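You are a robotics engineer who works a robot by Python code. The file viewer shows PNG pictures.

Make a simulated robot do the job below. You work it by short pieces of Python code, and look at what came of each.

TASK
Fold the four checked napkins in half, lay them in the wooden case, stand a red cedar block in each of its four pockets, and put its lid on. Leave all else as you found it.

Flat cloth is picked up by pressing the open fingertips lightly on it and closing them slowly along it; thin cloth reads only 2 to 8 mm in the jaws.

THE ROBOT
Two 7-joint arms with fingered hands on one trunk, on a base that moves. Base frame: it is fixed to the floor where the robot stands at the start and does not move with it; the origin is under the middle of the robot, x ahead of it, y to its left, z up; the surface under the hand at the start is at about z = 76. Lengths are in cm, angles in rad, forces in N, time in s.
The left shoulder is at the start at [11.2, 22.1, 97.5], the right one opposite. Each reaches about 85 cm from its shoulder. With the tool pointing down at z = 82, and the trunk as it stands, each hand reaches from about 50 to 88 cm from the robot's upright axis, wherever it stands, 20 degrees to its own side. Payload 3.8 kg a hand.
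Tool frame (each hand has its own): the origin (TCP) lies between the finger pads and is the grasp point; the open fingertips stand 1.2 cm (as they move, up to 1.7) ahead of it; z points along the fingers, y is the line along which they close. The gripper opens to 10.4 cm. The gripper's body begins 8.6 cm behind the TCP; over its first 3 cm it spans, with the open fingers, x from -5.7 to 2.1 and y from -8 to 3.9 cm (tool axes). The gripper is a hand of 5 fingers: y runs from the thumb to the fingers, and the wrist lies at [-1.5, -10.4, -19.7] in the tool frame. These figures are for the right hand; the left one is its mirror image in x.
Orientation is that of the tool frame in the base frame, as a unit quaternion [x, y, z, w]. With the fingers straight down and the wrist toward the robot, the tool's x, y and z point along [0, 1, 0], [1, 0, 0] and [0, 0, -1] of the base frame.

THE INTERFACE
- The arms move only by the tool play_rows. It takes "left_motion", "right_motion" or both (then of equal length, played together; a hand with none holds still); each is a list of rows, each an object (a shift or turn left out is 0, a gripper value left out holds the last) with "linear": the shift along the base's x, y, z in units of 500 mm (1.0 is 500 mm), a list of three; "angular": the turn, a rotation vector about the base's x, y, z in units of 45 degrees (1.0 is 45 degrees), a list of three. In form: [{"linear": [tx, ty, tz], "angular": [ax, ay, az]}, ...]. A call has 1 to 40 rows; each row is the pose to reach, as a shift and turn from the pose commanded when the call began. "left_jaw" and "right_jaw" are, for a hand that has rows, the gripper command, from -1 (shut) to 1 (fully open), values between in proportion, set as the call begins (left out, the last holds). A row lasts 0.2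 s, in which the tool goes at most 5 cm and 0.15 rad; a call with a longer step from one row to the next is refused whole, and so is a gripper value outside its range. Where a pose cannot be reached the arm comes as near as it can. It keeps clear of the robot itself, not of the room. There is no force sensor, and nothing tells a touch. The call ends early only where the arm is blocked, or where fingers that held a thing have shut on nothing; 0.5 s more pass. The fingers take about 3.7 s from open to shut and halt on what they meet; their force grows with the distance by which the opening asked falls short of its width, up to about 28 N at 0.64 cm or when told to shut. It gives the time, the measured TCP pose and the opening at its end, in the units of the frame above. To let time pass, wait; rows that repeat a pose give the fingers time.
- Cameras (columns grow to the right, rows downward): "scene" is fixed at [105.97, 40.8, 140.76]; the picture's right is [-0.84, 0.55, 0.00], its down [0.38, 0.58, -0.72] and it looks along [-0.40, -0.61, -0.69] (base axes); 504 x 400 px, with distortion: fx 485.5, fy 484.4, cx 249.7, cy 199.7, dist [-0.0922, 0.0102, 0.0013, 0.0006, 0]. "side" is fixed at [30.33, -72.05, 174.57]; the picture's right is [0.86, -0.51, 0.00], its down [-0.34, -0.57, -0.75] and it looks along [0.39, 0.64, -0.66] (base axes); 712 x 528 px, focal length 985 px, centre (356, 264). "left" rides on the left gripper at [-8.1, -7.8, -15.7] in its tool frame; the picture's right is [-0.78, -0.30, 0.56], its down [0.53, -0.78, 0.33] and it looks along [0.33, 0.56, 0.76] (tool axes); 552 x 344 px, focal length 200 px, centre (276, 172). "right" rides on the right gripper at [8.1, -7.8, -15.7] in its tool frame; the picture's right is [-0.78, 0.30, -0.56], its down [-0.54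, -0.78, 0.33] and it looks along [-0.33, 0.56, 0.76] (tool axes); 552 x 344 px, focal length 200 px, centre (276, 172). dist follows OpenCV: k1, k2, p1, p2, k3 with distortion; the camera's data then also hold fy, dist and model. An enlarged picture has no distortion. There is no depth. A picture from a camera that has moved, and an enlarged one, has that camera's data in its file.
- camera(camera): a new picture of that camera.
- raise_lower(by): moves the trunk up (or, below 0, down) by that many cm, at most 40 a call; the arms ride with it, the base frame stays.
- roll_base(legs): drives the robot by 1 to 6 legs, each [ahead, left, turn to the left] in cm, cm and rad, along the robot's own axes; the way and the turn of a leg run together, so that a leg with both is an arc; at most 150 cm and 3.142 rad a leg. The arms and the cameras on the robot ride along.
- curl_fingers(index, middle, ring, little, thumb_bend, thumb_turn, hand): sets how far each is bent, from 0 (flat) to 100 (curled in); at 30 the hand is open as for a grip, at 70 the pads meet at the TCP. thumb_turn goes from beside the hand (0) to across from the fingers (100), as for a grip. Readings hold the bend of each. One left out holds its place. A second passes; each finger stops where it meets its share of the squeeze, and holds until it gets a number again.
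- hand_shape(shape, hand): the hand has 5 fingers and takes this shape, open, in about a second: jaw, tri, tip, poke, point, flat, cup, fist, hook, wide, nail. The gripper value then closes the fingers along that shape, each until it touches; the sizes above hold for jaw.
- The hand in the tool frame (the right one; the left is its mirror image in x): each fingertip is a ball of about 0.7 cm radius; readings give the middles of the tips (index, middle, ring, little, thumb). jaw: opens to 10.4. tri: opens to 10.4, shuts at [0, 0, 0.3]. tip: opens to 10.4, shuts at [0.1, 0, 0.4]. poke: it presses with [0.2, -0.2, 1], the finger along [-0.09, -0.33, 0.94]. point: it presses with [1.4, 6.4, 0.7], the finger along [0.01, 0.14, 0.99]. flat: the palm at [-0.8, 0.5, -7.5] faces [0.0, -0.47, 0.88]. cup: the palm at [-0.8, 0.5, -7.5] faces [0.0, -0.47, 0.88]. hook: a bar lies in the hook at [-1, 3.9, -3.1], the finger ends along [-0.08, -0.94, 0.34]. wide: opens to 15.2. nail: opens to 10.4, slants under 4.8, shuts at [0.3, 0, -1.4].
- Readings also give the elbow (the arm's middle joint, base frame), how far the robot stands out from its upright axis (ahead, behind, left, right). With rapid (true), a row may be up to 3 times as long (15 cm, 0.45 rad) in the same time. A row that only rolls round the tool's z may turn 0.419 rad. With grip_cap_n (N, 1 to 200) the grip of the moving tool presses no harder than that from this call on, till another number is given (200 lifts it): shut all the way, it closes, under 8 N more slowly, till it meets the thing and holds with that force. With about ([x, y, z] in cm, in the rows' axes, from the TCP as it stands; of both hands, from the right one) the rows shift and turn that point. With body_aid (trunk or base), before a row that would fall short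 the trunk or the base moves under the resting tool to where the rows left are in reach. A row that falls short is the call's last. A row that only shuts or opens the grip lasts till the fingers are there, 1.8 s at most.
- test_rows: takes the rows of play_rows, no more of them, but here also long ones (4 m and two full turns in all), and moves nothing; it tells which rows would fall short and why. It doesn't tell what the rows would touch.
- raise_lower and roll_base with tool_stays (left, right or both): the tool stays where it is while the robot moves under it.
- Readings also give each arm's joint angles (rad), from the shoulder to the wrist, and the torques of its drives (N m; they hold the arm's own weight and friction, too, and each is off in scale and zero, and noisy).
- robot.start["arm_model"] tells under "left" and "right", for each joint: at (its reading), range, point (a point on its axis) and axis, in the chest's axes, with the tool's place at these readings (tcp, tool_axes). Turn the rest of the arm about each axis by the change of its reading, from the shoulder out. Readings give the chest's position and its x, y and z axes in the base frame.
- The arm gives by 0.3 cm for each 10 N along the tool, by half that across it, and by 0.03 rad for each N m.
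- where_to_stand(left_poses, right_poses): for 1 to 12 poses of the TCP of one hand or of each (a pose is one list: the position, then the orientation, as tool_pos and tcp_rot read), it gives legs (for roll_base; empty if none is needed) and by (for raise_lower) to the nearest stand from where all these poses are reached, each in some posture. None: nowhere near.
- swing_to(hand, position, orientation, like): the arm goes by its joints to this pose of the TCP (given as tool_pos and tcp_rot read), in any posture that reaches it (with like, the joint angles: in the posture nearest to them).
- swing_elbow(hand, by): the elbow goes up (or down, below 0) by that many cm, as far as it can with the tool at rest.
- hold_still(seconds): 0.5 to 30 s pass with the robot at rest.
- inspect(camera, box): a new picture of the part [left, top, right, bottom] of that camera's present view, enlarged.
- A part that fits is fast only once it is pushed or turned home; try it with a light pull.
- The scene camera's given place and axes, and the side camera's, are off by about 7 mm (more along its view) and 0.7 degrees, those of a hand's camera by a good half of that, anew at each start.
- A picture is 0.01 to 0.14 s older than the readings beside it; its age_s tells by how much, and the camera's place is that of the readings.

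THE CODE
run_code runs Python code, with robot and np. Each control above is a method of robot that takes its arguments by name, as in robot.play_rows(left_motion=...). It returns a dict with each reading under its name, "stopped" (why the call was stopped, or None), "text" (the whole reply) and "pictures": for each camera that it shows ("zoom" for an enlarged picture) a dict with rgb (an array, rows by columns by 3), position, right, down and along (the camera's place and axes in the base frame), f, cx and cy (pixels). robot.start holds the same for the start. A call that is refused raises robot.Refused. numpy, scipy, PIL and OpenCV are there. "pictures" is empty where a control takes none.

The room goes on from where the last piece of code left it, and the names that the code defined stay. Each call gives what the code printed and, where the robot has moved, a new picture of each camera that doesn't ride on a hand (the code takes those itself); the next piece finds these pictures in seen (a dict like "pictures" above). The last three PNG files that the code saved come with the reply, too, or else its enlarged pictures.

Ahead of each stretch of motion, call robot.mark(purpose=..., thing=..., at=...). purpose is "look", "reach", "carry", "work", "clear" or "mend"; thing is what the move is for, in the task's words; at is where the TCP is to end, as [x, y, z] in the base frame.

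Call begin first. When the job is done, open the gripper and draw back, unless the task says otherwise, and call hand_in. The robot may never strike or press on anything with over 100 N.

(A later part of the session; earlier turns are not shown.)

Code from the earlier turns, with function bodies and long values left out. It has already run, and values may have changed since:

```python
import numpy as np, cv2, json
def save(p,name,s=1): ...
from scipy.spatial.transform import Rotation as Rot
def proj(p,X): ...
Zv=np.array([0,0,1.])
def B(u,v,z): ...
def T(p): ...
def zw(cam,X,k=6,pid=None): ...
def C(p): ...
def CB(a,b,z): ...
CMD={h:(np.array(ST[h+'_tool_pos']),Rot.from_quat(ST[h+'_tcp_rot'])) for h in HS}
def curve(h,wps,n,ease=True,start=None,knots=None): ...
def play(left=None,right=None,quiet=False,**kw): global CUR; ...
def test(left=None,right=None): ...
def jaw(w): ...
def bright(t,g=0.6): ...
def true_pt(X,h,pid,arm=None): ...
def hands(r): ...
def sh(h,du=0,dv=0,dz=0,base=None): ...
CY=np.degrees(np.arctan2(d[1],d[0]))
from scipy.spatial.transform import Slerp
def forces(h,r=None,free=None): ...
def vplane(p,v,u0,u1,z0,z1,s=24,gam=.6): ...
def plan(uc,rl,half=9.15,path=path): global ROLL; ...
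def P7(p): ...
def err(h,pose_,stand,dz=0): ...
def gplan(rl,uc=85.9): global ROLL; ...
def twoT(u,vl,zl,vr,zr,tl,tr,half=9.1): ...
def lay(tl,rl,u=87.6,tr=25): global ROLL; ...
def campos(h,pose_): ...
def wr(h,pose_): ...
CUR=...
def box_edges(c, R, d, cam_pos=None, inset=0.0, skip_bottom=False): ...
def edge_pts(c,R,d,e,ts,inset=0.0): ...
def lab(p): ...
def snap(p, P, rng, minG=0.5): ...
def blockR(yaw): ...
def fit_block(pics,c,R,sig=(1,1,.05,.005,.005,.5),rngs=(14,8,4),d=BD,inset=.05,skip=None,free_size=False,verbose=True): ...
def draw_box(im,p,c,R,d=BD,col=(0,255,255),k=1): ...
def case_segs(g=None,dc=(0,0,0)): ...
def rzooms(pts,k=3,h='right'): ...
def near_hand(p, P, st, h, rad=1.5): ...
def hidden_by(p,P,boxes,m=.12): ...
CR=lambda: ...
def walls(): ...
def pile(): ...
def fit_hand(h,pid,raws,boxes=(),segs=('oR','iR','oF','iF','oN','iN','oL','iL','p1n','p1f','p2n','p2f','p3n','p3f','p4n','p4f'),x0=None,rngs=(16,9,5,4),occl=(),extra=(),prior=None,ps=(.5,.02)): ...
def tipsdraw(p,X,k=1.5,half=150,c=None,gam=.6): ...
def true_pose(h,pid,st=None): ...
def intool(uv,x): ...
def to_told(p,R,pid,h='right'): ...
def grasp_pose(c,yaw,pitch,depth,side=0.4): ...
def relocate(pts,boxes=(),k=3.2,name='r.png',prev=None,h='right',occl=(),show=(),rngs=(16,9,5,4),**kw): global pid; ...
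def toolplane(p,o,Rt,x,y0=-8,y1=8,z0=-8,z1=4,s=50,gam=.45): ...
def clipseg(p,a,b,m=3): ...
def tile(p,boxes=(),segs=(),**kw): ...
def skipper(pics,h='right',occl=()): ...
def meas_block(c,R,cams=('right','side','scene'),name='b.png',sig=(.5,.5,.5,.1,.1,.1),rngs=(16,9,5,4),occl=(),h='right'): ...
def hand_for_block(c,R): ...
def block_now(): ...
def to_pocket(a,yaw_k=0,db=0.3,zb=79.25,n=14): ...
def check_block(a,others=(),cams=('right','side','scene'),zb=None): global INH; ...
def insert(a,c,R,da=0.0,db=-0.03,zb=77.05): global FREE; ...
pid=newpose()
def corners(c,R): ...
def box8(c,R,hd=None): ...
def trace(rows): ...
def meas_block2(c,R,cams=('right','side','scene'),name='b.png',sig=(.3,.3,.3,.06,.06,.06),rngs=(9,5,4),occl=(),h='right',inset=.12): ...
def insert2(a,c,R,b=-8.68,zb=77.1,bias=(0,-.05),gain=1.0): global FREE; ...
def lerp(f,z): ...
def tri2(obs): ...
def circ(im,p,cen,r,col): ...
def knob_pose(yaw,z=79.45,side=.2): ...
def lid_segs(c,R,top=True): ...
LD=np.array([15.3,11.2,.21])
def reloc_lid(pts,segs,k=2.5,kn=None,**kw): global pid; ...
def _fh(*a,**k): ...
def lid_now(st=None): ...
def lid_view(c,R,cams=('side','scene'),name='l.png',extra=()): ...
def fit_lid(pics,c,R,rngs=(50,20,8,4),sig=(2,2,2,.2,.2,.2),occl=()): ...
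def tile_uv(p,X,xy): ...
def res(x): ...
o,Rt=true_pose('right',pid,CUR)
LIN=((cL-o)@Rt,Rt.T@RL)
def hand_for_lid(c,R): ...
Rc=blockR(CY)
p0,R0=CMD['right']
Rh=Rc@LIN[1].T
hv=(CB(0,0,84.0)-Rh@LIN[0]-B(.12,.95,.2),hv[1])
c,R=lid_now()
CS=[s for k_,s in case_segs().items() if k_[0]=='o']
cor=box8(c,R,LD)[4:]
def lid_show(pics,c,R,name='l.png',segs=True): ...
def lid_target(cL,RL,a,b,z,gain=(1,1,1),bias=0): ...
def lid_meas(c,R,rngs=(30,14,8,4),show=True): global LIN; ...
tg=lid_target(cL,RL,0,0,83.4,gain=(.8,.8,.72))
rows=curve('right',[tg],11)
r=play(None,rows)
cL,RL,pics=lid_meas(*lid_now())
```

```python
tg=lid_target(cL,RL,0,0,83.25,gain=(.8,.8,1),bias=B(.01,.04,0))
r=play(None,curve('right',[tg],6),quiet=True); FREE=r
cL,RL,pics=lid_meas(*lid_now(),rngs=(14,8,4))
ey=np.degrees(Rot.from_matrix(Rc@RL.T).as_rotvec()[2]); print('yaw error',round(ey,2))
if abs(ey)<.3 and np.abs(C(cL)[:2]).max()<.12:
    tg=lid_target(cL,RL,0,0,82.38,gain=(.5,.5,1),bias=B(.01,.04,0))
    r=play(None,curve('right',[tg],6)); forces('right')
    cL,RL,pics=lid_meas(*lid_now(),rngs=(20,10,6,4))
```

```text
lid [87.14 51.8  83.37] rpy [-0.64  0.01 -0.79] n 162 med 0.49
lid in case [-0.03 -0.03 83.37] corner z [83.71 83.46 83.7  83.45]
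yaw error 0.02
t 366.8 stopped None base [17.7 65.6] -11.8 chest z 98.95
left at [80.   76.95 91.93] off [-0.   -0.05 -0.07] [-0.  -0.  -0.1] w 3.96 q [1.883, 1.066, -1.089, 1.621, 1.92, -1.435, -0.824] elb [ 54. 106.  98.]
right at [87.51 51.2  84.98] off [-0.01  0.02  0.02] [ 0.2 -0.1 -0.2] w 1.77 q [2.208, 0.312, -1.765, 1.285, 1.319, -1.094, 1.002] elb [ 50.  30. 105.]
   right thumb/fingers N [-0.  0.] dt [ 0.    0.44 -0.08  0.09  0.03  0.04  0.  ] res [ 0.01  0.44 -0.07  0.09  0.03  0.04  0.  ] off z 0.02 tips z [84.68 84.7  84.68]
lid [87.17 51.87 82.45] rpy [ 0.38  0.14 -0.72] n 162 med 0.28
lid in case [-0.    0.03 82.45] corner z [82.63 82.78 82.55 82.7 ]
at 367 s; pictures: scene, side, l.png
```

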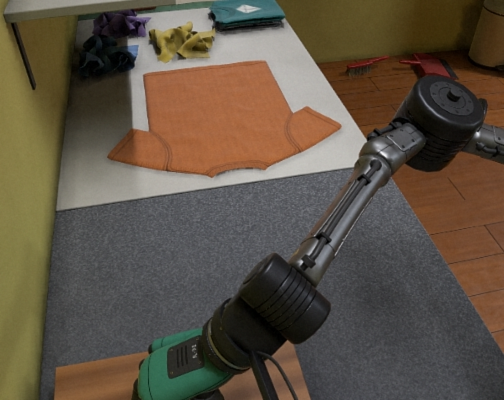

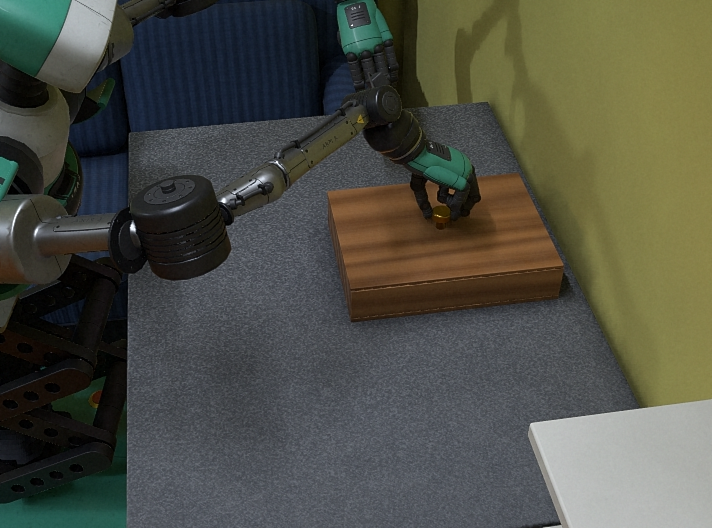

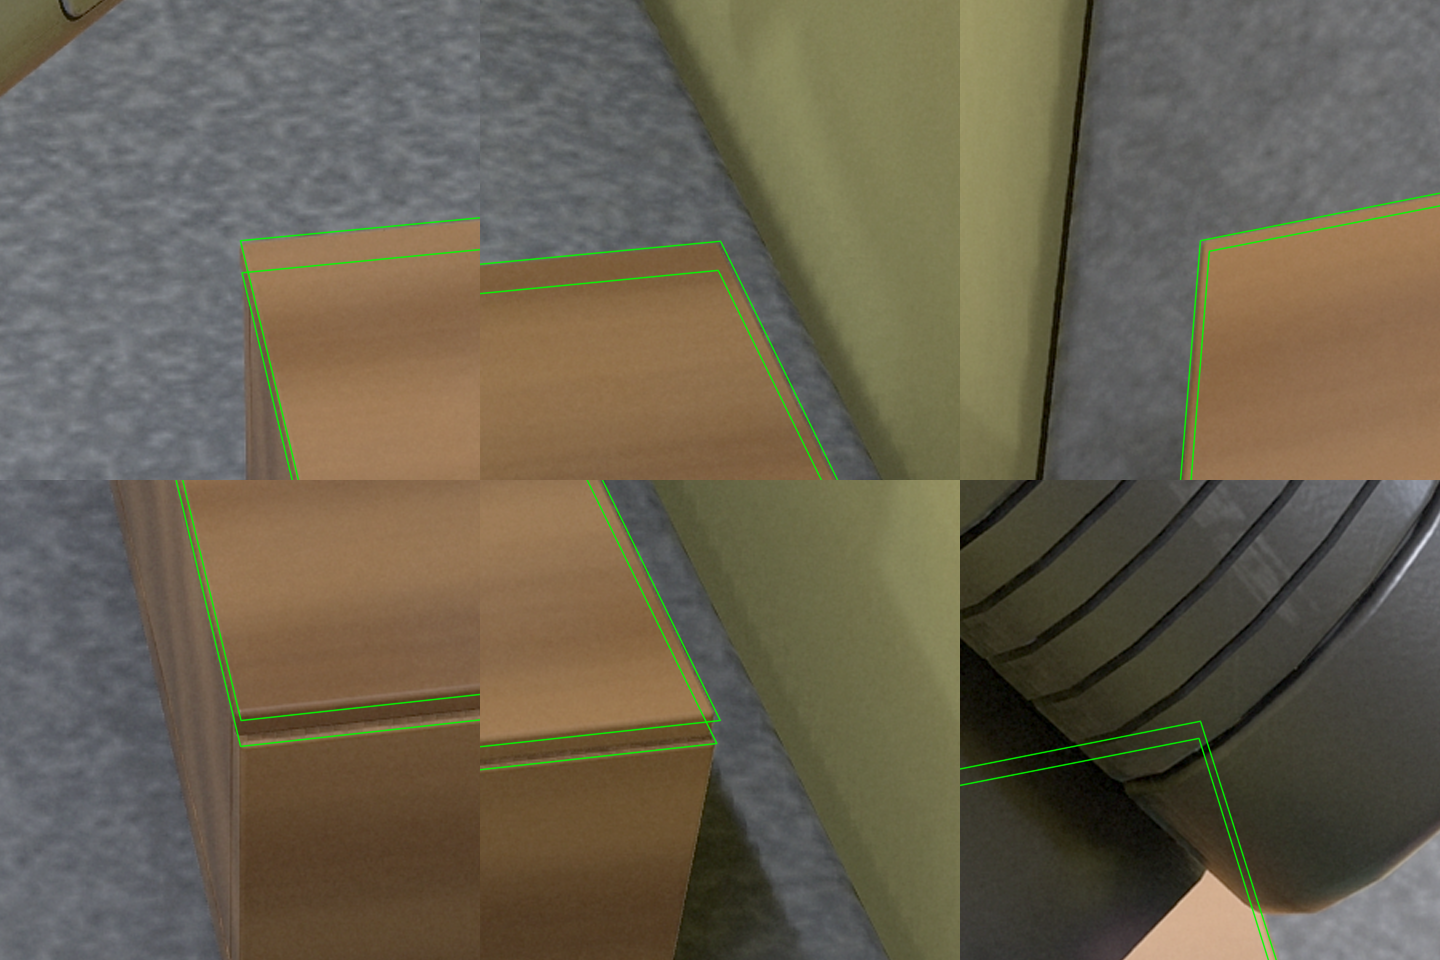

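```python
robot.mark(purpose='work',thing='lid',at=list(map(float,CMD['right'][0]-.5*Zv)))
r=play(None,[sh('right',0,0,-.18),sh('right',0,0,-.35),sh('right',0,0,-.5)]); forces('right'); print(r['right_fingertips'])
cL,RL,pics=lid_meas(CB(0,0,82.38),Rc,rngs=(10,6,4),show=False); lid_show(pics,cL,RL,segs=False)
save(cv2.resize(zw('left',CB(-8,11,82),4)['rgb'],None,fx=2,fy=2),'l0.png')
```

```text
t 367.5 stopped None base [17.7 65.6] -11.8 chest z 98.95
left at [79.92 76.96 91.99] off [-0.08 -0.04 -0.01] [-0.  -0.2 -0.1] w 3.96 q [1.881, 1.066, -1.091, 1.621, 1.92, -1.433, -0.826] elb [ 54. 106.  98.]
right at [87.51 51.2  84.93] off [-0.01  0.02  0.47] [ 0.1 -0.2 -0.2] w 1.77 q [2.204, 0.312, -1.765, 1.283, 1.316, -1.091, 1.002] elb [ 50.  30. 104.]
   right thumb/fingers N [2.7 3.9] dt [-4.22 -0.89 -2.52  0.46  0.55 -0.34 -0.1 ] res [-0.27 -0.51  0.02 -0.3   0.11  0.16 -0.03] off z 0.47 tips z [84.63 84.65 84.62]
[[0.91, 1.17, 0.37], [-0.93, 1.54, 0.28], [-2.45, -0.46, -6.49], [-3.7, -0.53, -6.97], [0.02, -2.11, 0.25]]
lid [87.16 51.89 82.44] rpy [ 0.39  0.13 -0.73] n 161 med 0.32
lid in case [-0.02  0.05 82.44] corner z [82.61 82.76 82.54 82.69]
at 367 s; pictures: scene, side, l.png, l0.png
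```

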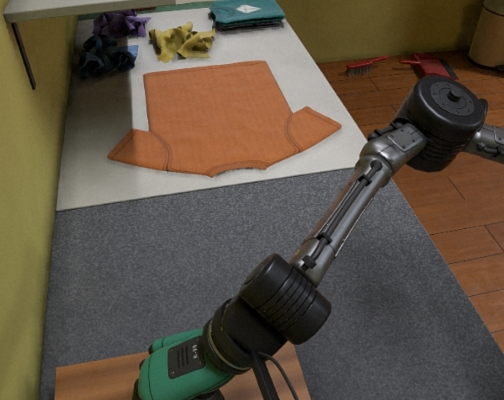

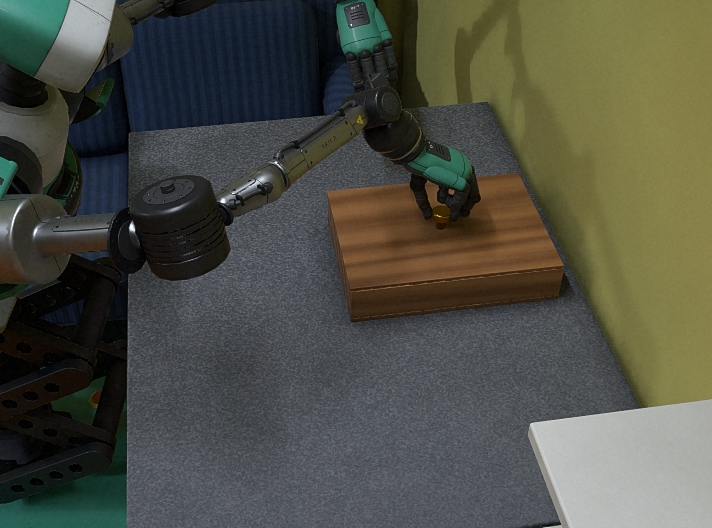

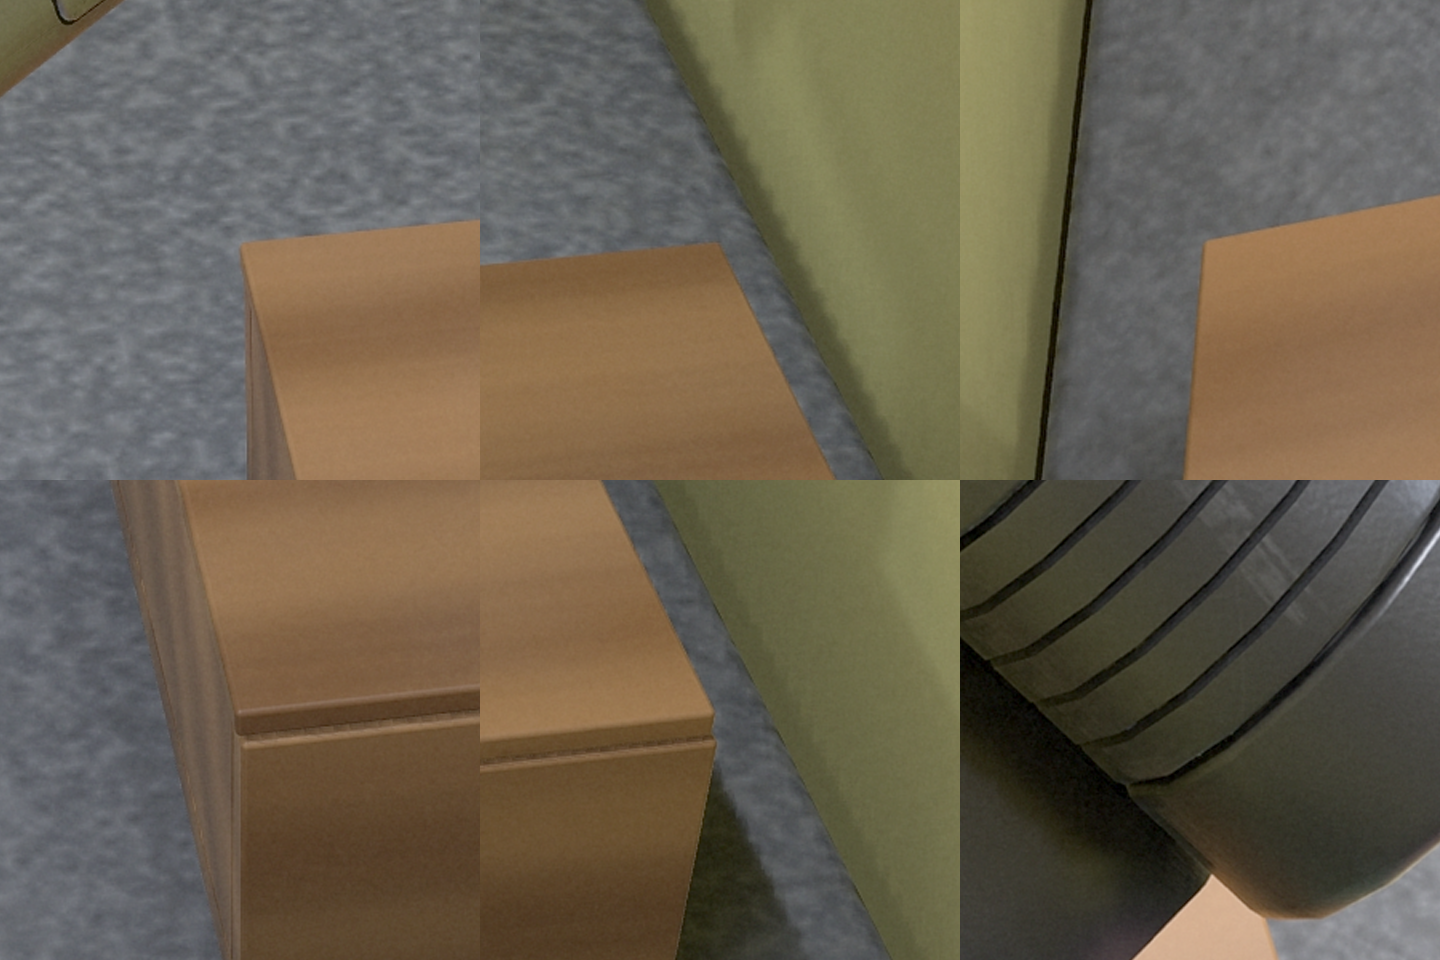

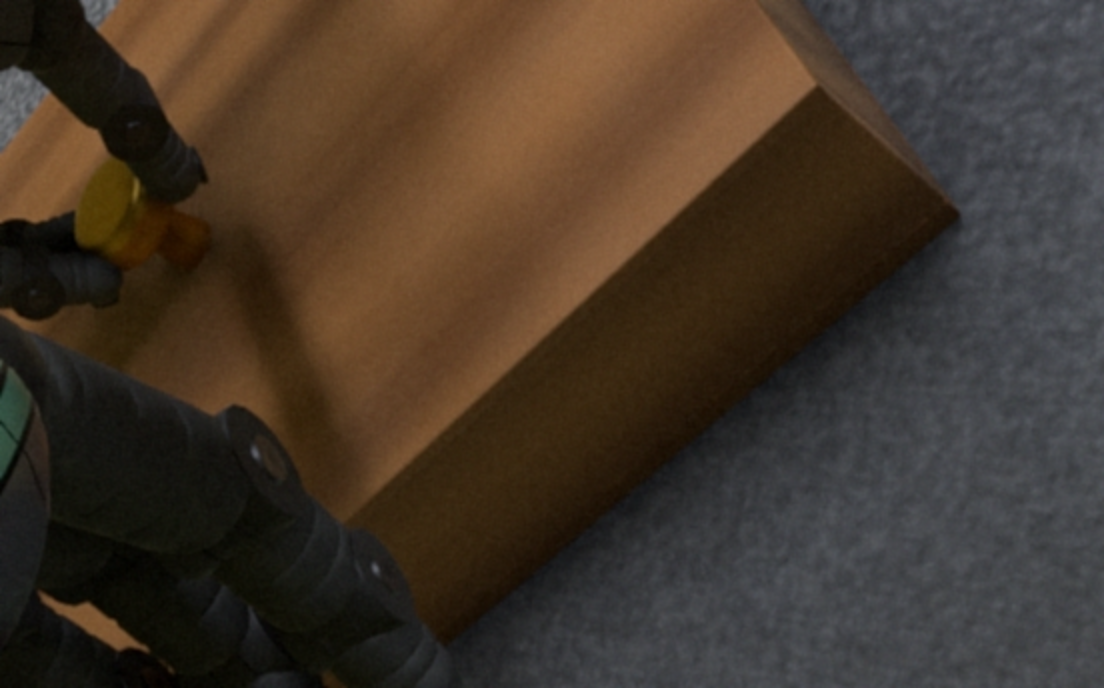

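```python
LD=np.array([15.3,11.2,.25])
cL,RL,pics=lid_meas(CB(0,0,82.39),Rc,rngs=(8,5,3),show=False)
ims=[]
for X in (CB(-15.3,-11.2,82.2),CB(0,-11.2,82.2),CB(15.3,-11.2,82.2)):
    p=zw('side',X,6); uv=proj(p,X).astype(int); ims.append(cv2.resize(p['rgb'][uv[1]-50:uv[1]+50,uv[0]-60:uv[0]+60],None,fx=4,fy=4,interpolation=cv2.INTER_CUBIC))
save(bright(np.hstack(ims)),'seam.png')
p0,R0=CMD['right']; pm=np.array(CUR['right_tool_pos'])
rr=curve('right',[(pm+3.5*Zv,R0),(pm+B(-3,-1.5,8),R0),(pm+B(-15,-10,12),R0)],11,start=(pm,R0))
ll=curve('left',[sh('left',-8,2,4)],11)
print(test(ll,rr)[:200])
```

```text
lid [87.16 51.93 82.41] rpy [ 0.19  0.14 -0.77] n 162 med 0.48
lid in case [-0.02  0.09 82.41] corner z [82.66 82.73 82.58 82.66]
every row is in reach
left fingertips at the last pose, as now bent (base frame): [[93.6, 46.4, 95.5], [95.2, 45.8, 95.8], [96.7, 45.2, 96.5], [97.8, 44.6, 97.9], [96.1, 51.3, 95.7]]
right fingertips
at 367 s; pictures: scene, side, seam.png
```

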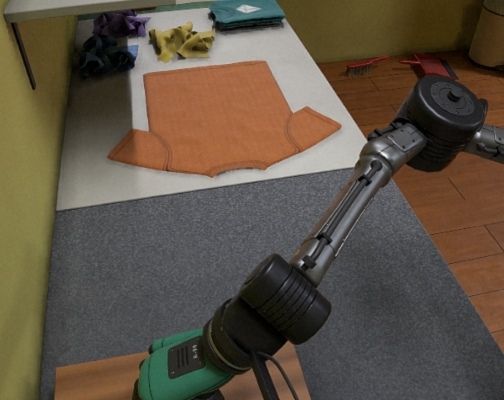

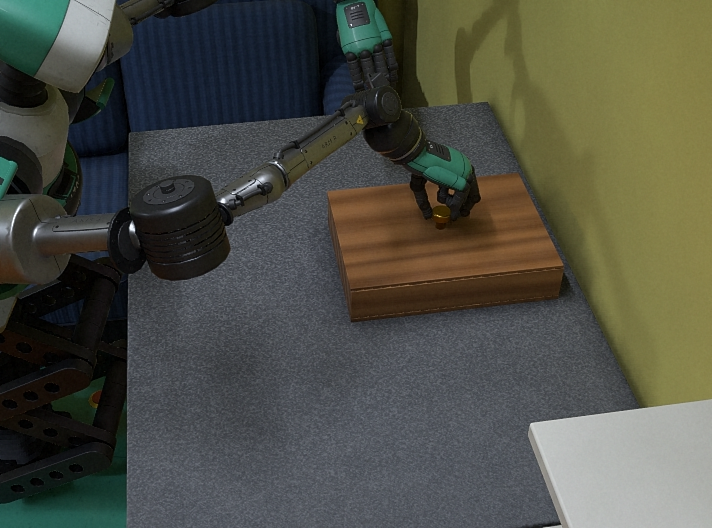

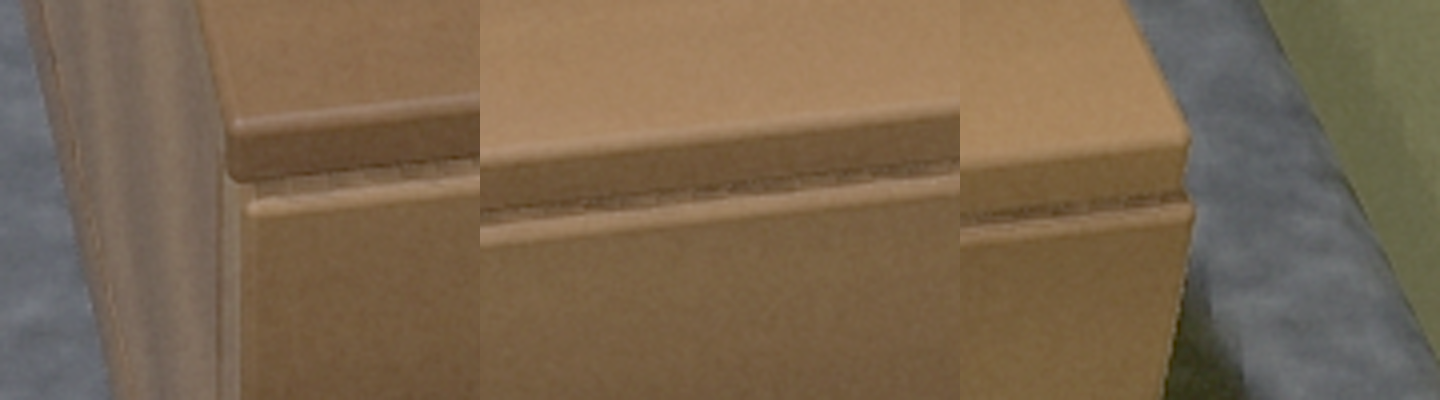

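```python
robot.mark(purpose='clear',thing='lid',at=list(map(float,rr[-1][0])))
r=play(None,[(pm-0.08*Zv,R0)]*3,right_jaw=jaw(4.6),quiet=True); print('w',r['right_gripper_width'])
if r['right_gripper_width']>3.6:
    r=play(ll,rr,left_jaw=1,right_jaw=1)
cor=box8(cL,RL,LD)[4:]
cL,RL,pics=lid_meas(cL,RL,rngs=(8,5,3),show=False); lid_show(pics,cL,RL,segs=False)
save(np.hstack([cv2.resize(robot.start['pictures']['side']['rgb'],(712,528)),cv2.resize(robot.start['pictures']['scene']['rgb'],(665,528))]),'start.png')
```

```text
w 3.75
t 371.4 stopped None base [17.7 65.6] -11.8 chest z 98.96
left at [71.99 78.94 95.93] off [-0.01 -0.06 -0.07] [ 0.1 -0.2 -0.1] w 10.03 q [1.904, 1.255, -0.988, 1.888, 2.026, -1.485, -0.686] elb [ 50. 109.  99.]
right at [72.44 41.25 97.02] off [-0.07  0.05  0.09] [-0.1 -0.2  0.2] w 9.87 q [2.485, 0.862, -1.655, 1.873, 1.489, -1.349, 0.962] elb [ 38.  18. 108.]
lid [87.16 51.94 82.4 ] rpy [ 0.22  0.06 -0.82] n 176 med 0.53
lid in case [-0.02  0.11 82.4 ] corner z [82.62 82.71 82.59 82.67]
at 371 s; pictures: scene, side, l.png, start.png
```

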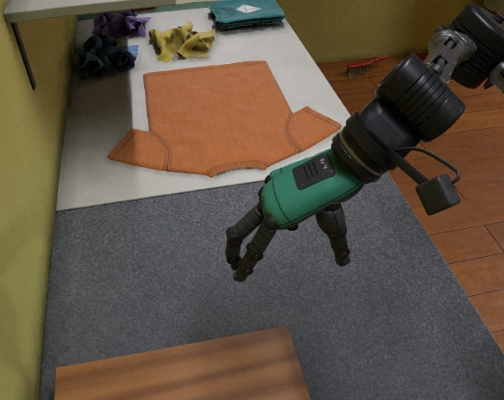

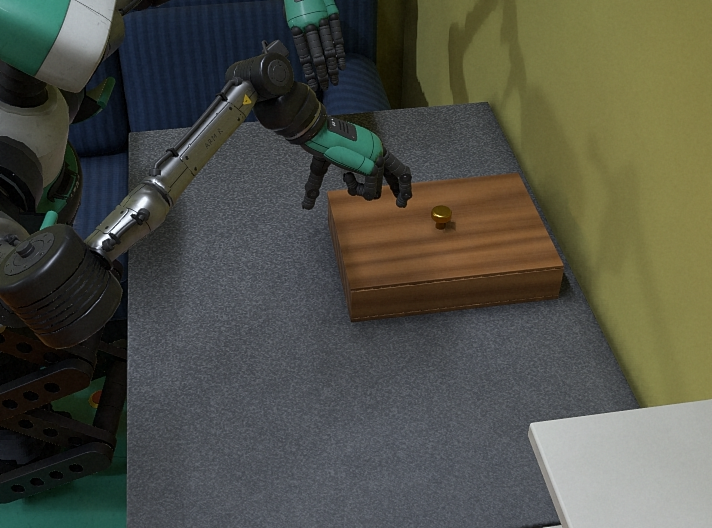

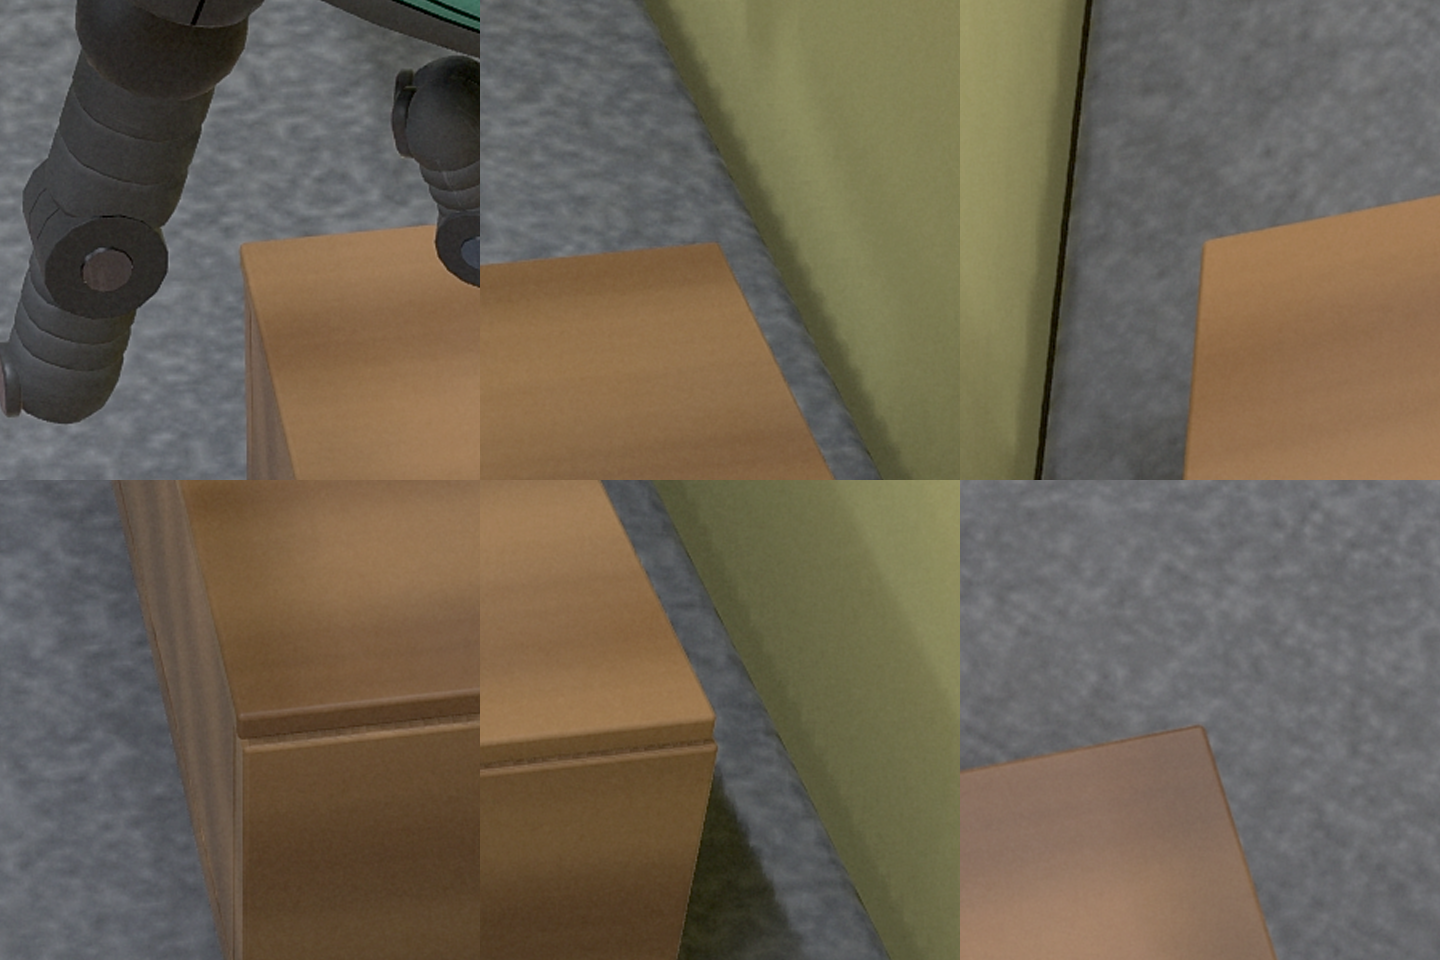

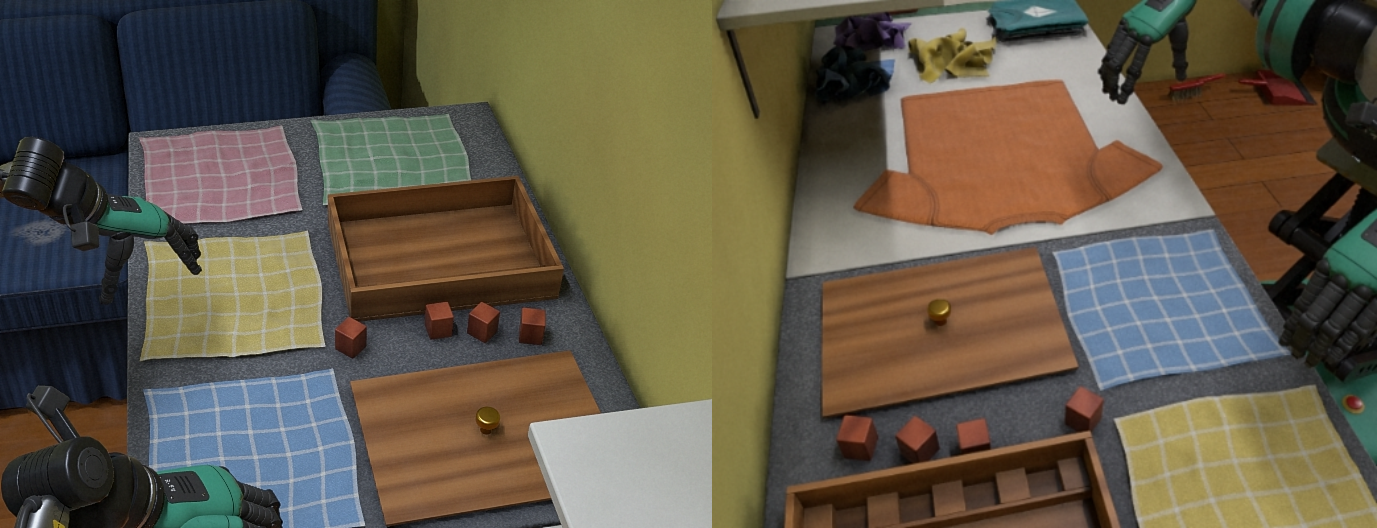

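Request:
hand_in()

```text
Handed in.
```

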